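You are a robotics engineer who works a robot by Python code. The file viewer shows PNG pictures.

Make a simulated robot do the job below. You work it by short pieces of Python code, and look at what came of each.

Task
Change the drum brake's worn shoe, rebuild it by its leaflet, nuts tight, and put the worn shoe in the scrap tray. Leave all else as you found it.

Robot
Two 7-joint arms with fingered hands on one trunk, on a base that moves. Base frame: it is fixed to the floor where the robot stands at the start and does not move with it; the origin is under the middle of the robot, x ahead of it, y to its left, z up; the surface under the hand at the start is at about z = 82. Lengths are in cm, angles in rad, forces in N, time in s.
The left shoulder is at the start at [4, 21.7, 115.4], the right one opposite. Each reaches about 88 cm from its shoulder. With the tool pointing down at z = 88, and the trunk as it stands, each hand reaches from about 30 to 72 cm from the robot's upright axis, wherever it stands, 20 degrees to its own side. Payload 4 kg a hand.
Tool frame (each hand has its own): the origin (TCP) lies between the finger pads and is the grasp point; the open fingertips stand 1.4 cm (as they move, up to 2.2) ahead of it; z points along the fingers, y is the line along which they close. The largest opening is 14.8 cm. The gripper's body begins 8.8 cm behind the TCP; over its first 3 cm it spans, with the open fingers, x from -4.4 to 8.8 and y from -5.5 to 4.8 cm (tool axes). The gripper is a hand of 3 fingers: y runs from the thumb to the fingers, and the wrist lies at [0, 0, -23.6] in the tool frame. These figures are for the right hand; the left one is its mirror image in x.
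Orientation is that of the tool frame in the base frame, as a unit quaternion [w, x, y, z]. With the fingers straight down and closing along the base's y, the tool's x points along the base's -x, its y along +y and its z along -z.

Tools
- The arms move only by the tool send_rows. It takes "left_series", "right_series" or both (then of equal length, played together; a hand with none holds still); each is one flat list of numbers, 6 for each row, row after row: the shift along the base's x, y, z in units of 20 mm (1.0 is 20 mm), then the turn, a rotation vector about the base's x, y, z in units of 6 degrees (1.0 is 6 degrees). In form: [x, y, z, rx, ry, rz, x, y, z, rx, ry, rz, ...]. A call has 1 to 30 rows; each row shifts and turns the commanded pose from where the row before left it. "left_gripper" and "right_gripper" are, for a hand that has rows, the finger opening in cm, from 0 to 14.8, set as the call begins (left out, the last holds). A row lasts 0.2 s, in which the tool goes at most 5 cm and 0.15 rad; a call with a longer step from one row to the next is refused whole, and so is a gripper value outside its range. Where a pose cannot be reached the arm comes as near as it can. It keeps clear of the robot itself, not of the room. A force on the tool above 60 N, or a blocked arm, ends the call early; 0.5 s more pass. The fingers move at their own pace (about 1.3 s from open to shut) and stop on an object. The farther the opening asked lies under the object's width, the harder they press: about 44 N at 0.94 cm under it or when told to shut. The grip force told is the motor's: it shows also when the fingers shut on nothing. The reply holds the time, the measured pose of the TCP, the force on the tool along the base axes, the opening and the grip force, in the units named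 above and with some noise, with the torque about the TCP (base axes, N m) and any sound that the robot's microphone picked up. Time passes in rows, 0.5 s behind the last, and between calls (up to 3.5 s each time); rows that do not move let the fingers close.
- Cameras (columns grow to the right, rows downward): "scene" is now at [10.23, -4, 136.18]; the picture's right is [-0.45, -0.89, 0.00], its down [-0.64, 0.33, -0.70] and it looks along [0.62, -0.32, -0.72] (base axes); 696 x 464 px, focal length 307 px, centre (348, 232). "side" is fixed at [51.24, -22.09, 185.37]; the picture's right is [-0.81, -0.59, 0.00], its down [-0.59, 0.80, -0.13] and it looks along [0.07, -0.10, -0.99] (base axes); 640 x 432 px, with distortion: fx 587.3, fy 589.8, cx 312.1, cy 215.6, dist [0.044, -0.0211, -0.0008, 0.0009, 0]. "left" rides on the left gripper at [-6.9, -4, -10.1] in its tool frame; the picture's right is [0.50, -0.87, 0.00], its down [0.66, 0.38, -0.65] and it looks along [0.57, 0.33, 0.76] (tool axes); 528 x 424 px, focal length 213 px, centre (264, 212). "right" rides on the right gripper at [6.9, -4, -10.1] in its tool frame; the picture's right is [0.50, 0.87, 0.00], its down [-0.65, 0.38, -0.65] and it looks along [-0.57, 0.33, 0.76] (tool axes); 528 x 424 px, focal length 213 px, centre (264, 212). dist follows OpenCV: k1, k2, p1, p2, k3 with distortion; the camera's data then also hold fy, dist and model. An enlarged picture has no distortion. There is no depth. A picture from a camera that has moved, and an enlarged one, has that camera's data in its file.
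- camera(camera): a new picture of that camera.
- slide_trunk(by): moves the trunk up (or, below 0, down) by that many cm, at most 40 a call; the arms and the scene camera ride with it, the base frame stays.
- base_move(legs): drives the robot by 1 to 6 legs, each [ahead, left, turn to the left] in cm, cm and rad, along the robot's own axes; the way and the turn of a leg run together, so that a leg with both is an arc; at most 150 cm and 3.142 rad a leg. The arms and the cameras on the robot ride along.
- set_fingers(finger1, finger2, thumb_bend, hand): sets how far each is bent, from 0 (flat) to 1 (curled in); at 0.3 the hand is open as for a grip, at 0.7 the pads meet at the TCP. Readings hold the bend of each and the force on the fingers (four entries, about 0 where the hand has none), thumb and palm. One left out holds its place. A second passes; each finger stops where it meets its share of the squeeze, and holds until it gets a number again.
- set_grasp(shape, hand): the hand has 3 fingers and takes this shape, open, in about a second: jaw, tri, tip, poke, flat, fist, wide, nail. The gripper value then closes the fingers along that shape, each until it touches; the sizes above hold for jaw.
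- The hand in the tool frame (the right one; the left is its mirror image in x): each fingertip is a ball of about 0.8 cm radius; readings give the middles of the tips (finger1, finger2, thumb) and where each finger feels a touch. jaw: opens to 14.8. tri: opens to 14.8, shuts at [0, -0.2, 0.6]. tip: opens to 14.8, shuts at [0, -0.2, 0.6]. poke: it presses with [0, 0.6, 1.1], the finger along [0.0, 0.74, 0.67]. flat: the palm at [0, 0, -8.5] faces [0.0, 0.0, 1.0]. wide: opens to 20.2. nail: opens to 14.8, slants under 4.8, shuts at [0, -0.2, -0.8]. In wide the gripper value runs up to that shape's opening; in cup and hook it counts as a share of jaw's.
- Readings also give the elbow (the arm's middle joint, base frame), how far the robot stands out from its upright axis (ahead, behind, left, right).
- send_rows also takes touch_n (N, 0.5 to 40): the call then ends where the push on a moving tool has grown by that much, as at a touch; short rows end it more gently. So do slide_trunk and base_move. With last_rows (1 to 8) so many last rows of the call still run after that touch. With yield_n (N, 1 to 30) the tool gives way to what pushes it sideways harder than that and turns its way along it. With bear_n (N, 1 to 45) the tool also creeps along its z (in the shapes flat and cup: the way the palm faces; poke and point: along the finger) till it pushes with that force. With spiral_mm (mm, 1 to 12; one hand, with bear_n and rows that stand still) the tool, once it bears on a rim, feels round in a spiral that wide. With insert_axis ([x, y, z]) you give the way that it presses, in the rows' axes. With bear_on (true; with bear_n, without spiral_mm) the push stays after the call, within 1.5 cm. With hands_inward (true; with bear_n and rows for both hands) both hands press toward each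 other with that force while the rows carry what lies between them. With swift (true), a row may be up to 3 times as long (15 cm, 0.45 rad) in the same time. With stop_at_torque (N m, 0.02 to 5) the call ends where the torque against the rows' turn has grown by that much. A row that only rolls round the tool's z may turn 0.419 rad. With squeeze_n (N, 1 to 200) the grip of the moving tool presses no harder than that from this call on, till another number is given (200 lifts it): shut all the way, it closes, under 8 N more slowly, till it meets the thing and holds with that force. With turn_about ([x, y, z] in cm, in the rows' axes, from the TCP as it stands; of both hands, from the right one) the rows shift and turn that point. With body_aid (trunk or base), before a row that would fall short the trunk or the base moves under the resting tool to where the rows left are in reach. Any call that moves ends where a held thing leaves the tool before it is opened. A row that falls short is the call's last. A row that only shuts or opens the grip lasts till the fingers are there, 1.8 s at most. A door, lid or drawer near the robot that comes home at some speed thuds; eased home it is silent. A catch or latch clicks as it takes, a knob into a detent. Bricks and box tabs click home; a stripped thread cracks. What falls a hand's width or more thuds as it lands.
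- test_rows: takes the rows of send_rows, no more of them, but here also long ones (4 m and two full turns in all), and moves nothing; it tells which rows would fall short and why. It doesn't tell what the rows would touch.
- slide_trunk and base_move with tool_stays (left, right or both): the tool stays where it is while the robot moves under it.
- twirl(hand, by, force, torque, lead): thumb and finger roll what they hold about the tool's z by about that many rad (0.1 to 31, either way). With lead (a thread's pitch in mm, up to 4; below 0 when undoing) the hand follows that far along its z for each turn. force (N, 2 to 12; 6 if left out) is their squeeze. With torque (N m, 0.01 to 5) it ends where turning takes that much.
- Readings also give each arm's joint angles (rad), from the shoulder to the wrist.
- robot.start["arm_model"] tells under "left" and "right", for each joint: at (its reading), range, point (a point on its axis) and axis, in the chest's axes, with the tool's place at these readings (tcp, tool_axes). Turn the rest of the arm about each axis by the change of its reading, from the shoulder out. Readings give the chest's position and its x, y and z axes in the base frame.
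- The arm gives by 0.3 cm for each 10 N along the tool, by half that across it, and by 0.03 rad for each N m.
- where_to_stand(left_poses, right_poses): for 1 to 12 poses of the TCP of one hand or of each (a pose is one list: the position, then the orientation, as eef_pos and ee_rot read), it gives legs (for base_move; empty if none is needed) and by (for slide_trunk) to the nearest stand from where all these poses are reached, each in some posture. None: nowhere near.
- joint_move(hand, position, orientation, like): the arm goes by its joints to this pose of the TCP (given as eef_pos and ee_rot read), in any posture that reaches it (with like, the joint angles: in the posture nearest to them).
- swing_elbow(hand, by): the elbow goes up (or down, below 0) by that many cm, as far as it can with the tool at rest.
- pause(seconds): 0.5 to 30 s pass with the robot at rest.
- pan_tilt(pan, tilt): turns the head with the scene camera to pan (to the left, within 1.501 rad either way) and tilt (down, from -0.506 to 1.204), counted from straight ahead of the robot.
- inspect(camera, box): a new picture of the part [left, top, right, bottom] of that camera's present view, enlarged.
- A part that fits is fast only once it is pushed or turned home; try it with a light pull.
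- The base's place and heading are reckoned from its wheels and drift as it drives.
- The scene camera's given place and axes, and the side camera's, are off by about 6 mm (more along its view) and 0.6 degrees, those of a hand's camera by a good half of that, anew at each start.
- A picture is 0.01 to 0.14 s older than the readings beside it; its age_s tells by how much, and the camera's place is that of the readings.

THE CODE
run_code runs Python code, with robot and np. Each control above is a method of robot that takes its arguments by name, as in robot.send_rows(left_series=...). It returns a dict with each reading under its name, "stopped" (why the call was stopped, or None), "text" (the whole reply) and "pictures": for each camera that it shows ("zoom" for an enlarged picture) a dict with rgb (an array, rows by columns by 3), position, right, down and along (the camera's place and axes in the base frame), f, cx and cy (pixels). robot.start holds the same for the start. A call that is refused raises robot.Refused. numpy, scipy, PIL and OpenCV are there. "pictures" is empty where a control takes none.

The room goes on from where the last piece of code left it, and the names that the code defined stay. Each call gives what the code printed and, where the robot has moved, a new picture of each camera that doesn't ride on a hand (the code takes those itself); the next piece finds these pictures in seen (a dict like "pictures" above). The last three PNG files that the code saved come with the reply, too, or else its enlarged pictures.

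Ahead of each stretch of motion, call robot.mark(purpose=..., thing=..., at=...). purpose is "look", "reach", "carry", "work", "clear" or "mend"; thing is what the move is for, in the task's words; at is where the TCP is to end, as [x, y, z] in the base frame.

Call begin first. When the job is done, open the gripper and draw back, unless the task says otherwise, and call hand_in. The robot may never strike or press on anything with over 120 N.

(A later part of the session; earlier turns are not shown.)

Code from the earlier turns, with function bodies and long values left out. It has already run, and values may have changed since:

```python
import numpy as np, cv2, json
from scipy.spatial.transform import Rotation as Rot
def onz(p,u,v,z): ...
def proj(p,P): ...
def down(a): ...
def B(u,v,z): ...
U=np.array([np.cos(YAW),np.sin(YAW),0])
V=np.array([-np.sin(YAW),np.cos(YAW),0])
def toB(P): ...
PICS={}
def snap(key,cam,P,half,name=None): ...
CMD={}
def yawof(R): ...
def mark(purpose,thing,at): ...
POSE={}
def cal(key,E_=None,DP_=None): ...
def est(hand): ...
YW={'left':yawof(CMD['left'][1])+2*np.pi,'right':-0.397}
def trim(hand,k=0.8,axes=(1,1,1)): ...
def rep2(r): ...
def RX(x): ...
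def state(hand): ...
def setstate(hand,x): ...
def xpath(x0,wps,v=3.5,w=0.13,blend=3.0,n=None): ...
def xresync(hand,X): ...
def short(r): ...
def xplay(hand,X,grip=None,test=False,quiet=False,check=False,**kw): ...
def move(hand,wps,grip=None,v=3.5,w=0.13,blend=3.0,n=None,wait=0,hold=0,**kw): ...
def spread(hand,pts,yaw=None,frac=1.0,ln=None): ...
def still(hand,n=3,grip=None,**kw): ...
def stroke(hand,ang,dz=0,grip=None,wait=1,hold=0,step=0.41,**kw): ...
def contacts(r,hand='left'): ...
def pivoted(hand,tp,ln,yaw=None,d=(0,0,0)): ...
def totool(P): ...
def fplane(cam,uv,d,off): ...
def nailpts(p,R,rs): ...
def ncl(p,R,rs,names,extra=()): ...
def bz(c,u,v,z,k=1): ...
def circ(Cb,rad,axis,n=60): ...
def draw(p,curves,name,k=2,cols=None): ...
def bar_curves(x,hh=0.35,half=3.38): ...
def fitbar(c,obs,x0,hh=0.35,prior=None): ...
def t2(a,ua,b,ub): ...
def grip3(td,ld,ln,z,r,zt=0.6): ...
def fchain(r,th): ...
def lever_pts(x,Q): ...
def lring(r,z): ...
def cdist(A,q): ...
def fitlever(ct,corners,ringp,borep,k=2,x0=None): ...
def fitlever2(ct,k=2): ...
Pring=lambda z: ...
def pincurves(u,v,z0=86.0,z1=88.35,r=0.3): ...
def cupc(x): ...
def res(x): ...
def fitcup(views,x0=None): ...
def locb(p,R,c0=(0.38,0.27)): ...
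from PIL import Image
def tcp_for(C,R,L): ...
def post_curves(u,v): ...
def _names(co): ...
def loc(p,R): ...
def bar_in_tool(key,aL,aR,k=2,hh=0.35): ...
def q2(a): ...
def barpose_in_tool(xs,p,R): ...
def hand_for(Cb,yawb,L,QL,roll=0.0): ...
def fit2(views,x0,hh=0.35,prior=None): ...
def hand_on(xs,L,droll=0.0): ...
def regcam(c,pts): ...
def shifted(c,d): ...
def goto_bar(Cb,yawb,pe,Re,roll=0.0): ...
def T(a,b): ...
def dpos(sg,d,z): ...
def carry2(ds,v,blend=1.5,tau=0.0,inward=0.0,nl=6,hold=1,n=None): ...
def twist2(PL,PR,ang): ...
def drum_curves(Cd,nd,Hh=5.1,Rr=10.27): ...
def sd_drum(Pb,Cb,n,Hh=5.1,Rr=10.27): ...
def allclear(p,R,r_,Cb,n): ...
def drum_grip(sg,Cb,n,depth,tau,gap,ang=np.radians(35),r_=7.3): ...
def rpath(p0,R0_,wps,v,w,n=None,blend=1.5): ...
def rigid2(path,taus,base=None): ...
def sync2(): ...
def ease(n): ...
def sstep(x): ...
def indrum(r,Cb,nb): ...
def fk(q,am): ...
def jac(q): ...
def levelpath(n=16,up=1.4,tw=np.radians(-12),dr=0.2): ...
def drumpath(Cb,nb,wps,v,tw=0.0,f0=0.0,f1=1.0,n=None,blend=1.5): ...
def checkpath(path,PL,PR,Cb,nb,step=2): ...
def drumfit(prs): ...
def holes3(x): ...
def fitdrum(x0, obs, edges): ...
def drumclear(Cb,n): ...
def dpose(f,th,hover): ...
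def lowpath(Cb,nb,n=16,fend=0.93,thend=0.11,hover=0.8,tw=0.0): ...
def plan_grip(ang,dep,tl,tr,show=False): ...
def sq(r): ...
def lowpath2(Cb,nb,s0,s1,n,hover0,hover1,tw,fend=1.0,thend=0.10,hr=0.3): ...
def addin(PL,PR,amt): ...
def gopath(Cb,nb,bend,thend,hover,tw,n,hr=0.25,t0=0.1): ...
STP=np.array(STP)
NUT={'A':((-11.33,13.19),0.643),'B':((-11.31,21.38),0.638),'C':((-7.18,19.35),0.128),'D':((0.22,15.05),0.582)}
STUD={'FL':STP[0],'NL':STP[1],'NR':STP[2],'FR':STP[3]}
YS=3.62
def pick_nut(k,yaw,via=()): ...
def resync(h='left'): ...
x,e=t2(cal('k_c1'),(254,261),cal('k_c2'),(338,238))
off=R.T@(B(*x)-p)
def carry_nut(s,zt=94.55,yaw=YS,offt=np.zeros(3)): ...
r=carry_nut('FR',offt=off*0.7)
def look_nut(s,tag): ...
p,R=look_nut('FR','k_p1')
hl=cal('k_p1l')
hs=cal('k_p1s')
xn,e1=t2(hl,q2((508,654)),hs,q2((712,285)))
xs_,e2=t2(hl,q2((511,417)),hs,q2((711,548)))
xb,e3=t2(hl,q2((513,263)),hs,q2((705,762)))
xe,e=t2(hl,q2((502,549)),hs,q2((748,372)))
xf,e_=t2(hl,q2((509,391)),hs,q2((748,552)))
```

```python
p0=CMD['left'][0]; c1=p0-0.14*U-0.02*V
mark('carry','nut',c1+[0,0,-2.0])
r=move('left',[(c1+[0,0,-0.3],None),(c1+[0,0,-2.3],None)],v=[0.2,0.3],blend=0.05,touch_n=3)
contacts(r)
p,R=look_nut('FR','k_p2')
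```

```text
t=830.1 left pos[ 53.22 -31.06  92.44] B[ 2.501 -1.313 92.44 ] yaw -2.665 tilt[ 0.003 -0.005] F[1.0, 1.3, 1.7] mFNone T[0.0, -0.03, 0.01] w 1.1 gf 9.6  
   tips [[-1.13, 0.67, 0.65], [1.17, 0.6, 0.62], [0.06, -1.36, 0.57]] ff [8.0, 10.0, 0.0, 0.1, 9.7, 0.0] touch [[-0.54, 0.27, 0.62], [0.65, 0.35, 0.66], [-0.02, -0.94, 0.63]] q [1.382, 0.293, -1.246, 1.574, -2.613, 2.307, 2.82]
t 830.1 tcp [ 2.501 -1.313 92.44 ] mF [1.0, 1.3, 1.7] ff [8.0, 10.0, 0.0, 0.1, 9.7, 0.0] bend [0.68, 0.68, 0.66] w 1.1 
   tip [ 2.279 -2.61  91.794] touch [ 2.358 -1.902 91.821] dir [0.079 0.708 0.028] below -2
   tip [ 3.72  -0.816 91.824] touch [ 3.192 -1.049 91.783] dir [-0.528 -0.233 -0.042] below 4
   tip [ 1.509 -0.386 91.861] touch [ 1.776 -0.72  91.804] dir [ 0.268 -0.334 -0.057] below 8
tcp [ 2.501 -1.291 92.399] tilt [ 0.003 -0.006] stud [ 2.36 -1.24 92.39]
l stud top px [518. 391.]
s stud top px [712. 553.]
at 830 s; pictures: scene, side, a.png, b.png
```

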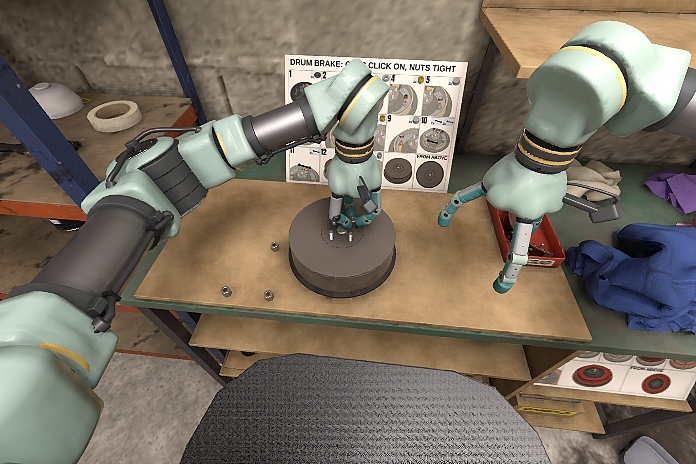

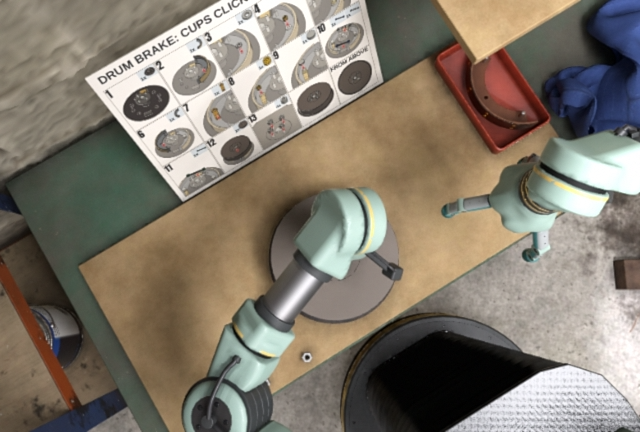

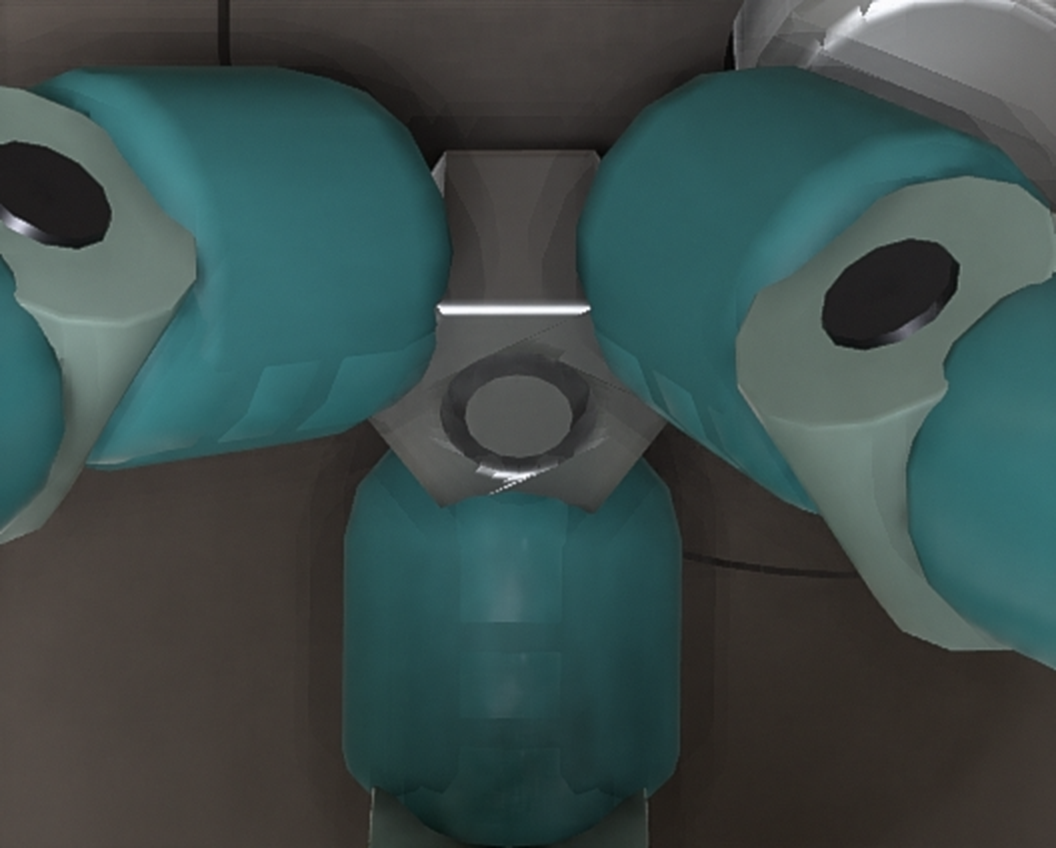

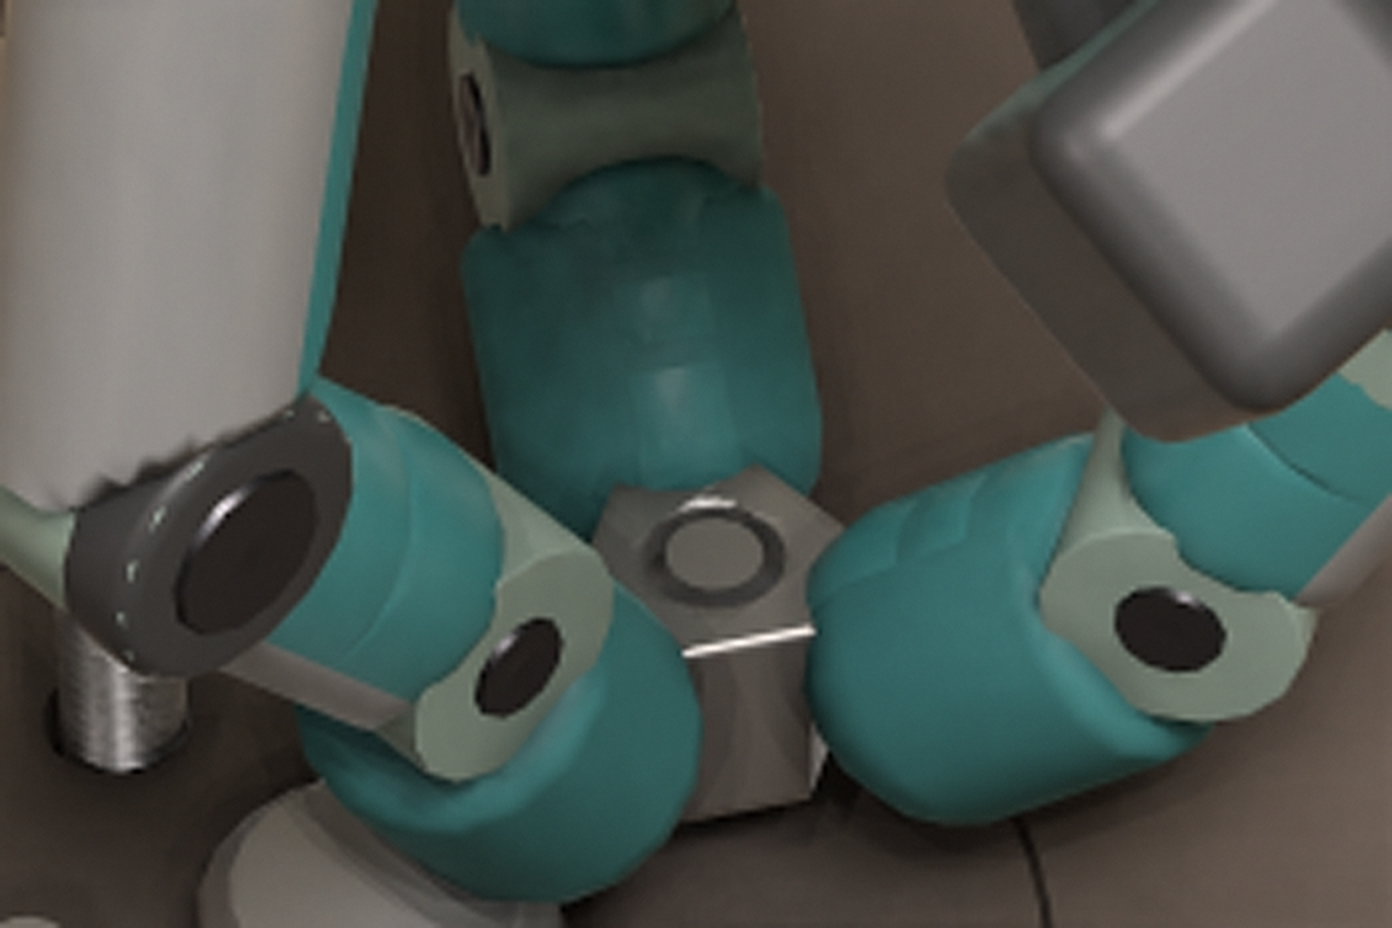

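```python
mark('work','nut',CMD['left'][0]+[0,0,-0.1])
r=stroke('left',-np.radians(300),dz=-0.1,wait=0,stop_at_torque=0.12)
print(r['text'].split('\n')[0:1],[l for l in r['text'].split('\n') if 'sound' in l or 'hear' in l or 'click' in l]); print('yaw',YW['left'])
p,R=look_nut('FR','k_p3')
```

```text
t=833.4 left pos[ 53.23 -30.98  92.2 ] B[ 2.48  -1.236 92.2  ] yaw -1.627 tilt[0.009 0.005] F[1.3, 1.9, 3.2] mFNone T[0.03, -0.05, 0.02] w 1.28 gf 9.9  
   tips [[-1.11, 0.62, 0.55], [1.17, 0.6, 0.62], [-0.02, -1.3, 0.53]] ff [8.5, 10.9, 0.1, 0.0, 9.9, 0.0] touch [[-0.61, 0.25, 0.47], [0.62, 0.43, 0.57], [-0.02, -0.81, 0.46]] q [1.782, 0.291, -1.876, 1.567, -1.848, 1.595, -2.051]
['time_s: 833.4'] []
yaw -1.6159877559829887
tcp [ 2.457 -1.257 92.241] tilt [0.008 0.005] stud [ 2.36 -1.24 92.39]
l stud top px [518. 392.]
s stud top px [714. 556.]
at 833 s; pictures: scene, side, a.png, b.png
```

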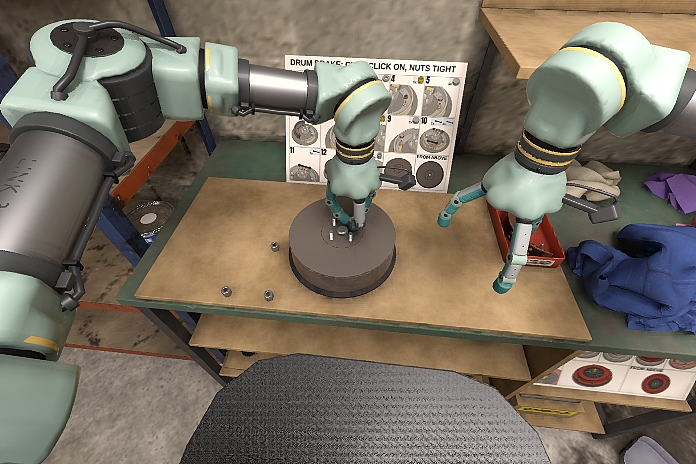

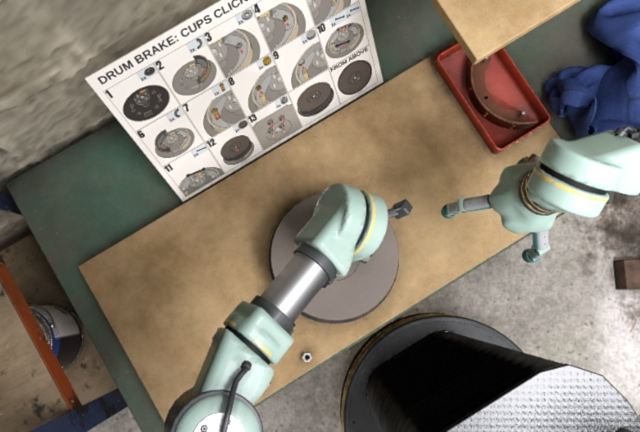

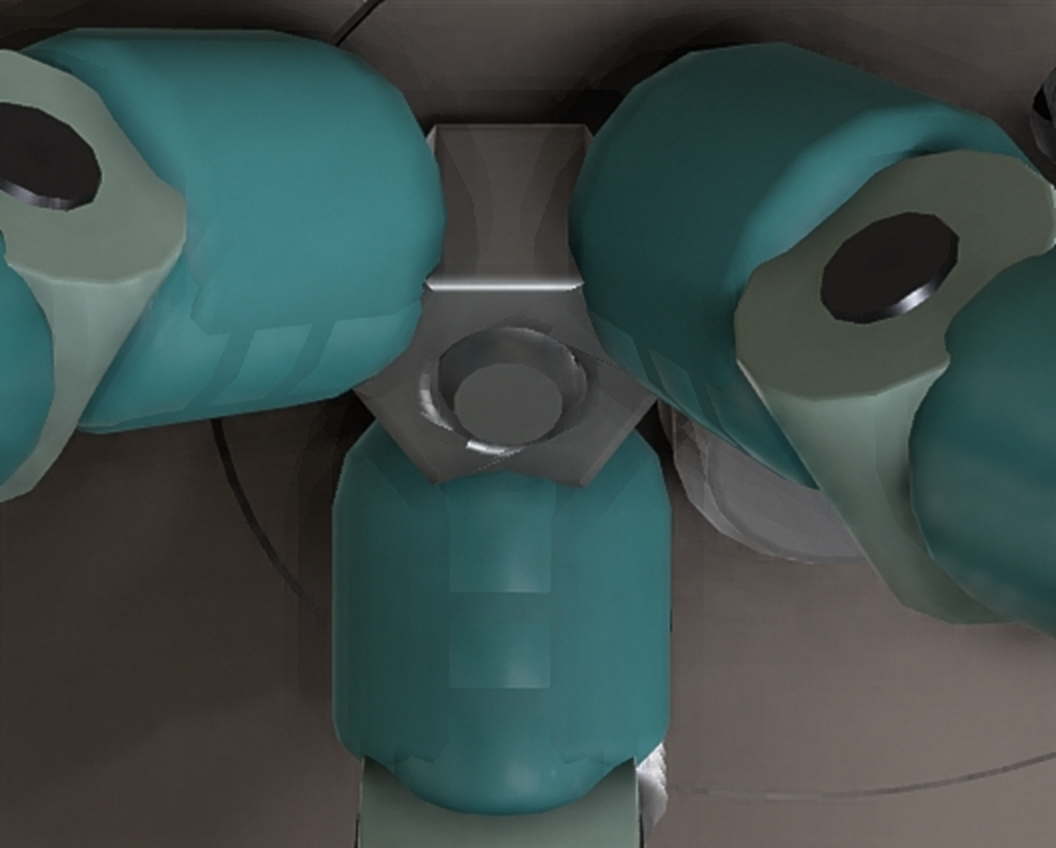

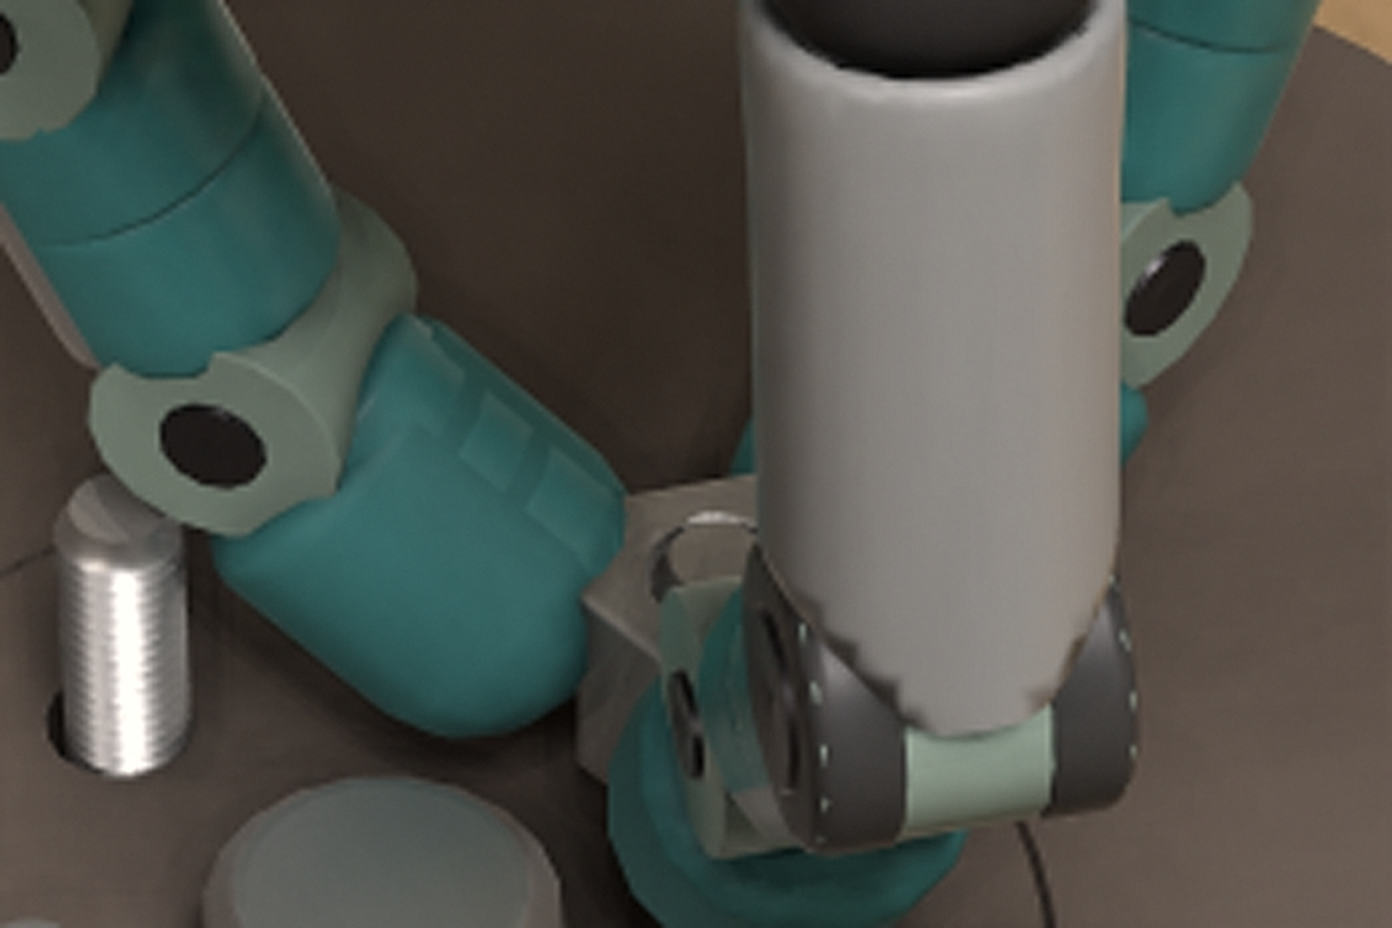

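```python
def sounds(r): return [l for l in r['text'].split('\n') if any(w in l for w in ('sound','hear','click','crack','thud'))]
def regrip_turn(xy,z=92.3,back=None,ang=300,tq=0.12,sq_=12,dz=-0.1):
    x=state('left'); back=np.floor((YS+0.05-x[3])/(np.pi/3))*np.pi/3 if back is None else back
    n=int(np.ceil(back/0.41-1e-9)); d=np.r_[xy[0]-x[0],xy[1]-x[1],z-x[2],back,-x[4],-x[5]]
    r=xplay('left',[x]+[x+d*np.r_[[min(1,(i+1)/3)]*3,(i+1)/n,1,1] for i in range(n)],2.1,quiet=True)
    p,R=est('left'); print('back at',toB(p),'yaw',round(YW['left'],2),'F',r['left_force'],'ff',r['left_finger forces'])
    r=stroke('left',-np.radians(ang),dz=dz,grip=0,wait=1,stop_at_torque=tq,squeeze_n=sq_); print(sounds(r),'yaw',round(YW['left'],2))
    return r
XY=CMD['left'][0][:2]+(-0.03*U+0.02*V)[:2]
mark('work','nut',np.r_[XY,92.2])
r=regrip_turn(XY)
p,R=look_nut('FR','k_p4')
```

```text
back at [ 2.425 -1.417 92.424] yaw 3.62 F [1.6, -1.1, 3.4] ff [0.0, 0.0, 0.1, 0.1, 3.5, 0.0]
t=841.2 left pos[ 53.06 -31.    92.09] B[ 2.33  -1.318 92.09 ] yaw -1.625 tilt[0.007 0.007] F[0.4, -0.2, 1.4] mFNone T[0.01, 0.02, -0.01] w 0.96 gf 8.5  
   tips [[-1.14, 0.63, 0.53], [1.22, 0.76, 0.69], [0.01, -1.28, 0.57]] ff [8.7, 8.4, 0.0, 0.1, 9.4, 0.1] touch [[-0.67, 0.36, 0.64], [0.73, 0.41, 0.61], [0.03, -0.63, 0.61]] q [1.785, 0.291, -1.876, 1.571, -1.843, 1.593, -2.047]
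[] yaw -1.62
tcp [ 2.334 -1.312 92.131] tilt [0.008 0.005] stud [ 2.36 -1.24 92.39]
l stud top px [509. 393.]
s stud top px [709. 540.]
at 841 s; pictures: scene, side, a.png, b.png
```

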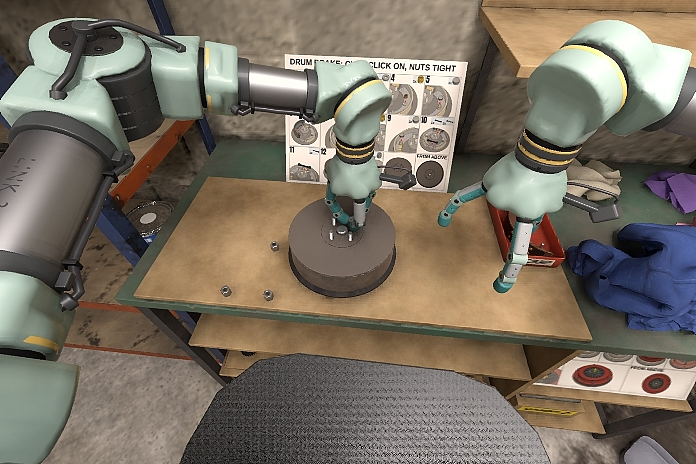

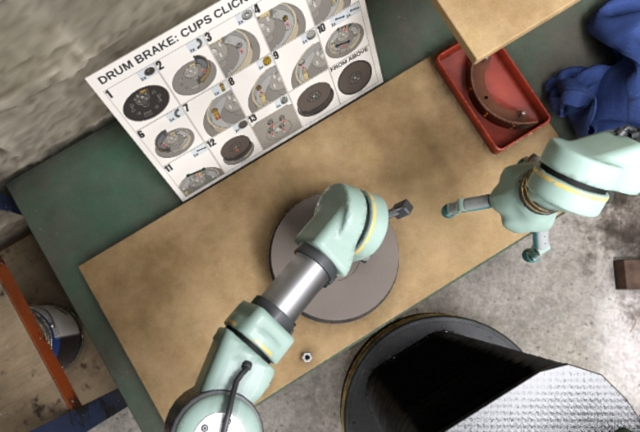

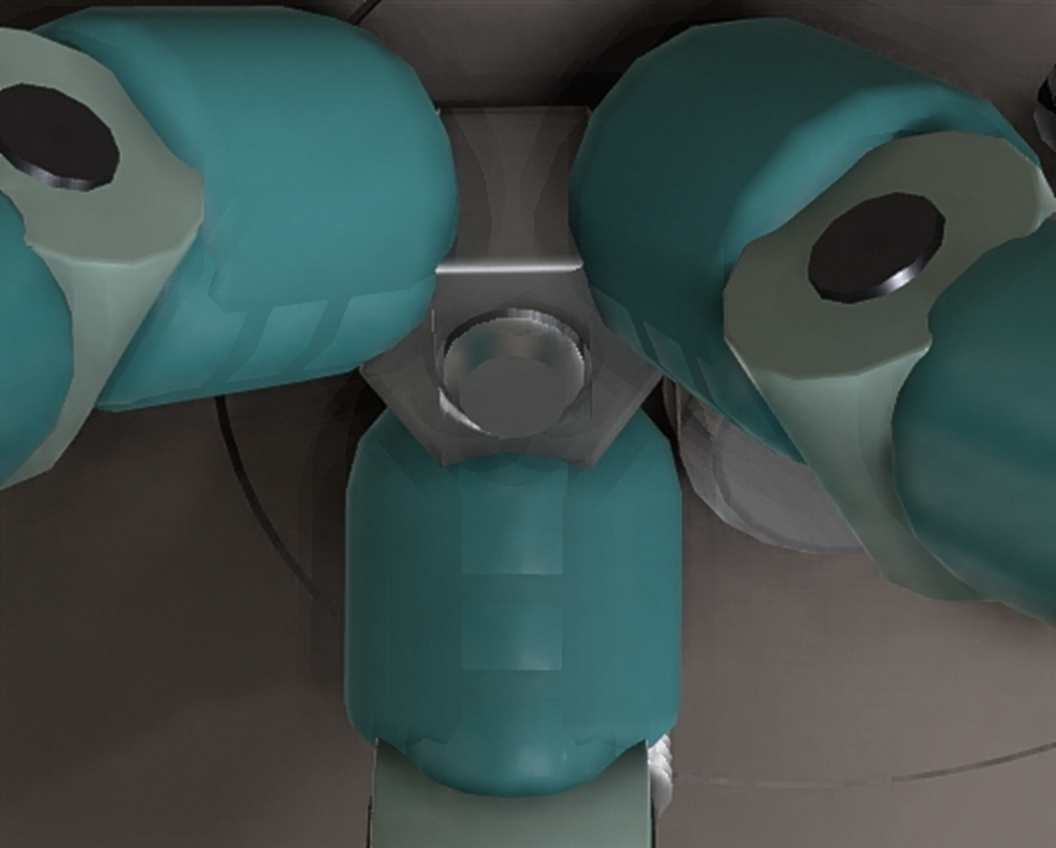

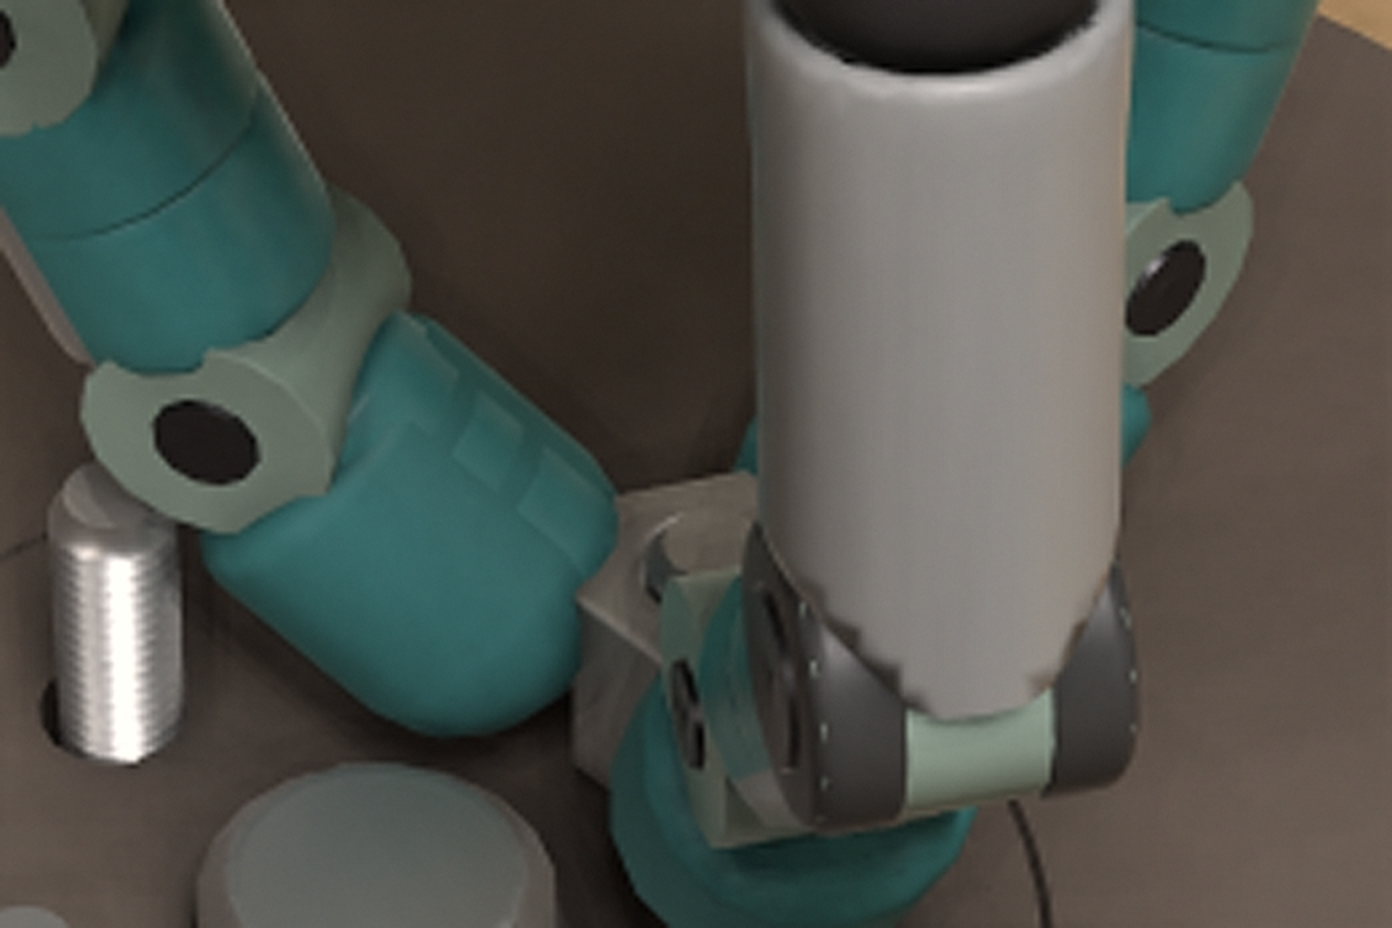

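```python
def regrip_turn(xy,z=92.3,back=None,ang=300,tq=0.12,sq_=12,dz=0.0,zb=92.62):
    x=state('left'); back=np.floor((YS+0.05-x[3])/(np.pi/3))*np.pi/3 if back is None else back
    n=max(int(np.ceil(back/0.41-1e-9)),4); X=[x]
    for i in range(n):
        zz=x[2]+(zb-x[2])*min(1,(i+1)/2) if i<n-2 else (zb+z)/2 if i==n-2 else z
        X.append(np.r_[x[:2]+(np.array(xy)-x[:2])*min(1,(i+1)/3),zz,x[3]+back*(i+1)/n,0,0])
    r=xplay('left',X,2.1,quiet=True)
    p,R=est('left'); print('back at',toB(p),'yaw',round(YW['left'],2),'F',r['left_force'],'ff',r['left_finger forces'])
    y0=YW['left']
    r=stroke('left',-np.radians(ang),dz=dz,grip=0,wait=1,stop_at_torque=tq,squeeze_n=sq_); print(sounds(r),'yaw',round(YW['left'],2),'turned',round(np.degrees(y0-YW['left'])))
    return r
mark('work','nut',np.r_[XY,92.3])
r=regrip_turn(XY)
p,R=look_nut('FR','k_p5')
```

```text
Traceback (most recent call last):
  File "code363", line 13, in <module>
    r=regrip_turn(XY)
  File "code363", line 7, in regrip_turn
    r=xplay('left',X,2.1,quiet=True)
  File "code105", line 50, in xplay
    r=keep(robot.send_rows(**a,**kw))
           ~~~~~~~~~~~~~~~^^^^^^^^^^
Refused: row 2 steps farther than a row can; nothing moved
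at 841 s; pictures: scene, side
```

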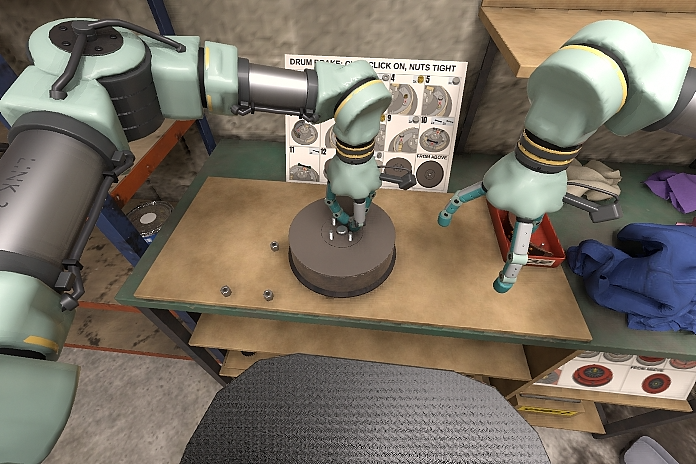

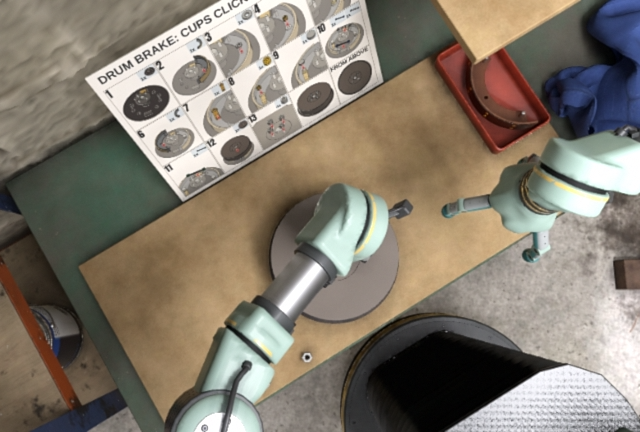

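```python
def regrip_turn(xy,z=92.3,back=None,ang=300,tq=0.12,sq_=12,dz=0.0,zb=92.6):
    x=state('left'); back=np.floor((YS+0.05-x[3])/(np.pi/3))*np.pi/3 if back is None else back
    n=int(np.ceil(back/0.41-1e-9)); X=[np.r_[xy[0],xy[1],zb,x[3],0,0]]
    X+=[np.r_[xy[0],xy[1],zb,x[3]+back*(i+1)/n,0,0] for i in range(n)]; X.append(np.r_[xy[0],xy[1],z,x[3]+back,0,0])
    r=xplay('left',X,2.1,quiet=True)
    p,R=est('left'); print('back at',toB(p),'yaw',round(YW['left'],2),'F',r['left_force'],'ff',r['left_finger forces'])
    y0=YW['left']
    r=stroke('left',-np.radians(ang),dz=dz,grip=0,wait=1,stop_at_torque=tq,squeeze_n=sq_); print(sounds(r),'yaw',round(YW['left'],2),'turned',round(np.degrees(y0-YW['left'])))
    return r
mark('work','nut',np.r_[XY,92.3])
r=regrip_turn(XY)
p,R=look_nut('FR','k_p5')
```

```text
back at [ 2.398 -1.284 92.468] yaw 3.62 F [1.2, 1.8, 4.3] ff [0.1, 0.0, 0.1, 0.1, 4.2, 0.0]
t=848.6 left pos[ 53.13 -31.11  92.25] B[ 2.436 -1.394 92.25 ] yaw -1.619 tilt[0.004 0.007] F[-0.8, -0.4, -0.1] mFNone T[0.0, 0.02, 0.03] w 1.02 gf 12.2  
   tips [[-1.08, 0.65, 0.56], [1.12, 0.56, 0.55], [0.05, -1.33, 0.54]] ff [10.9, 10.9, 0.0, 0.0, 12.2, 0.1] touch [[-0.6, 0.31, 0.62], [0.76, 0.42, 0.55], [-0.03, -0.74, 0.63]] q [1.796, 0.286, -1.892, 1.564, -1.822, 1.583, -2.044]
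[] yaw -1.62 turned 300
tcp [ 2.432 -1.291 92.214] tilt [0.004 0.007] stud [ 2.36 -1.24 92.39]
l stud top px [515. 400.]
s stud top px [706. 539.]
at 849 s; pictures: scene, side, a.png, b.png
```

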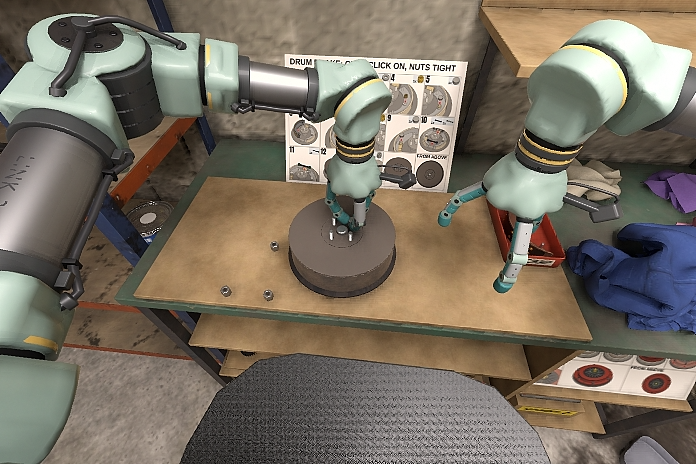

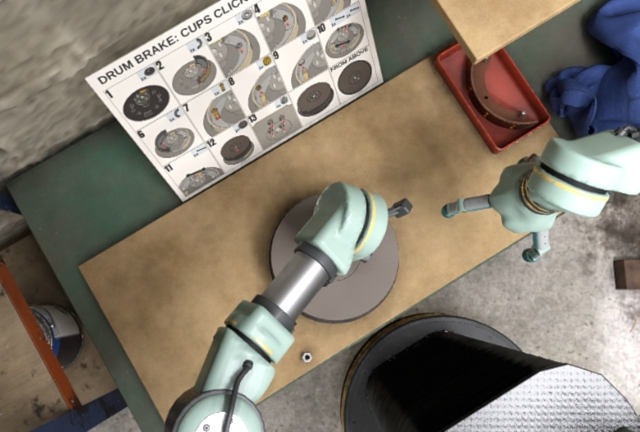

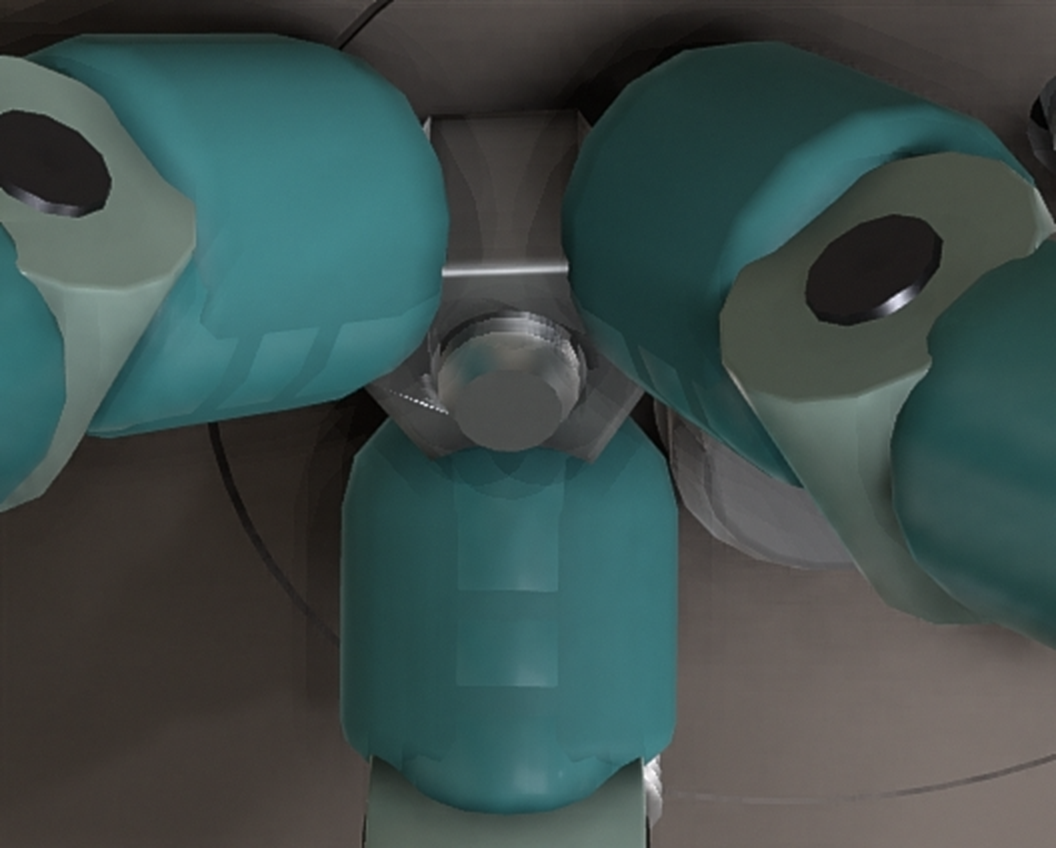

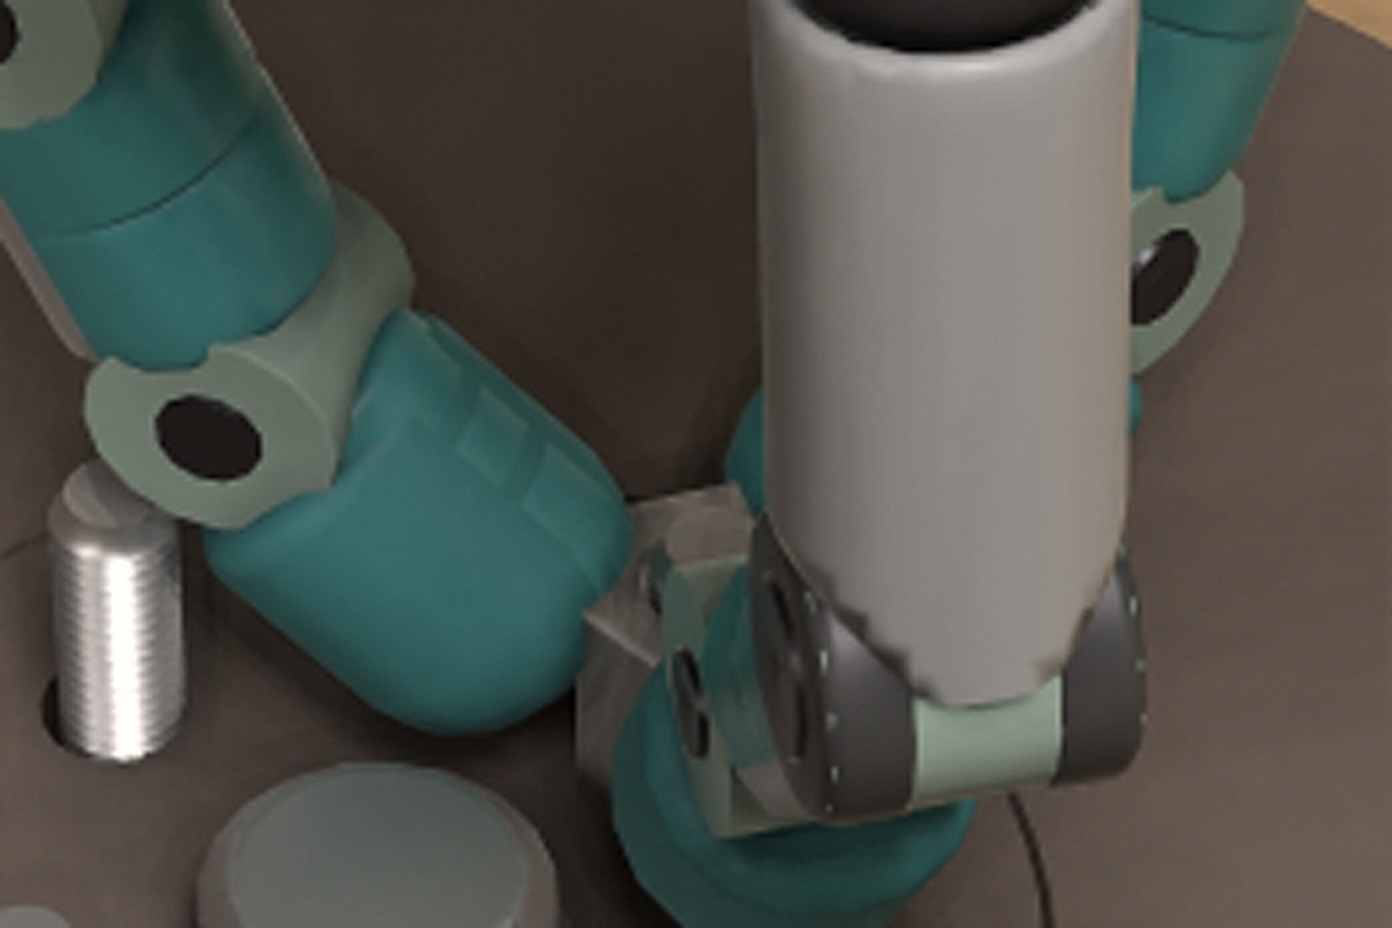

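```python
def regrip_turn(xy,z=92.3,back=None,ang=300,tq=0.12,sq_=12,dz=0.0,zb=92.6,step=0.41):
    x=state('left'); back=np.floor((YS+0.05-x[3])/(np.pi/3))*np.pi/3 if back is None else back
    n=int(np.ceil(back/0.41-1e-9)); X=[np.r_[xy[0],xy[1],zb,x[3],0,0]]
    X+=[np.r_[xy[0],xy[1],zb,x[3]+back*(i+1)/n,0,0] for i in range(n)]; X.append(np.r_[xy[0],xy[1],z,x[3]+back,0,0])
    r=xplay('left',X,2.1,quiet=True)
    p,R=est('left'); print('back at',toB(p),'yaw',round(YW['left'],2),'F',r['left_force'],'ff',r['left_finger forces'])
    y0=YW['left']
    r=stroke('left',-np.radians(ang),dz=dz,grip=0,wait=1,stop_at_torque=tq,squeeze_n=sq_,step=step); print(sounds(r),'yaw',round(YW['left'],2),'turned',round(np.degrees(y0-YW['left'])))
    return r
mark('work','nut',np.r_[XY,92.2])
r=regrip_turn(XY,z=92.15,back=4*np.pi/3,ang=240,sq_=15,step=0.3,zb=92.55)
p,R=look_nut('FR','k_p6')
```

```text
back at [ 2.407 -1.36  92.117] yaw 2.57 F [-0.3, 0.3, 0.3] ff [0.0, 0.1, 0.0, 0.0, 0.0, 0.0]
resync to measured 0.21
t=856.4 left pos[ 52.98 -30.97  92.01] B[ 2.244 -1.321 92.01 ] yaw -1.608 tilt[0.003 0.008] F[0.0, 0.1, 0.1] mFNone T[0.08, -0.01, 0.09] w 1.05 gf 15.0 STOP: stopped in row 15 (left hand): the torque grew by the amount asked; the commanded pose is now the measured one 
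   tips [[-1.04, 0.66, 0.46], [1.01, 0.46, 0.44], [0.01, -1.33, 0.58]] ff [13.7, 16.2, 0.0, 0.0, 15.3, 0.0] touch [[-0.73, 0.48, 0.45], [0.73, 0.28, 0.48], [0.02, -0.74, 0.61]] q [1.792, 0.288, -1.894, 1.566, -1.824, 1.578, -2.028]
[] yaw -1.62 turned 240
tcp [ 2.299 -1.299 92.02 ] tilt [0.003 0.008] stud [ 2.36 -1.24 92.39]
l stud top px [502. 395.]
s stud top px [709. 542.]
at 856 s; pictures: scene, side, a.png, b.png
```

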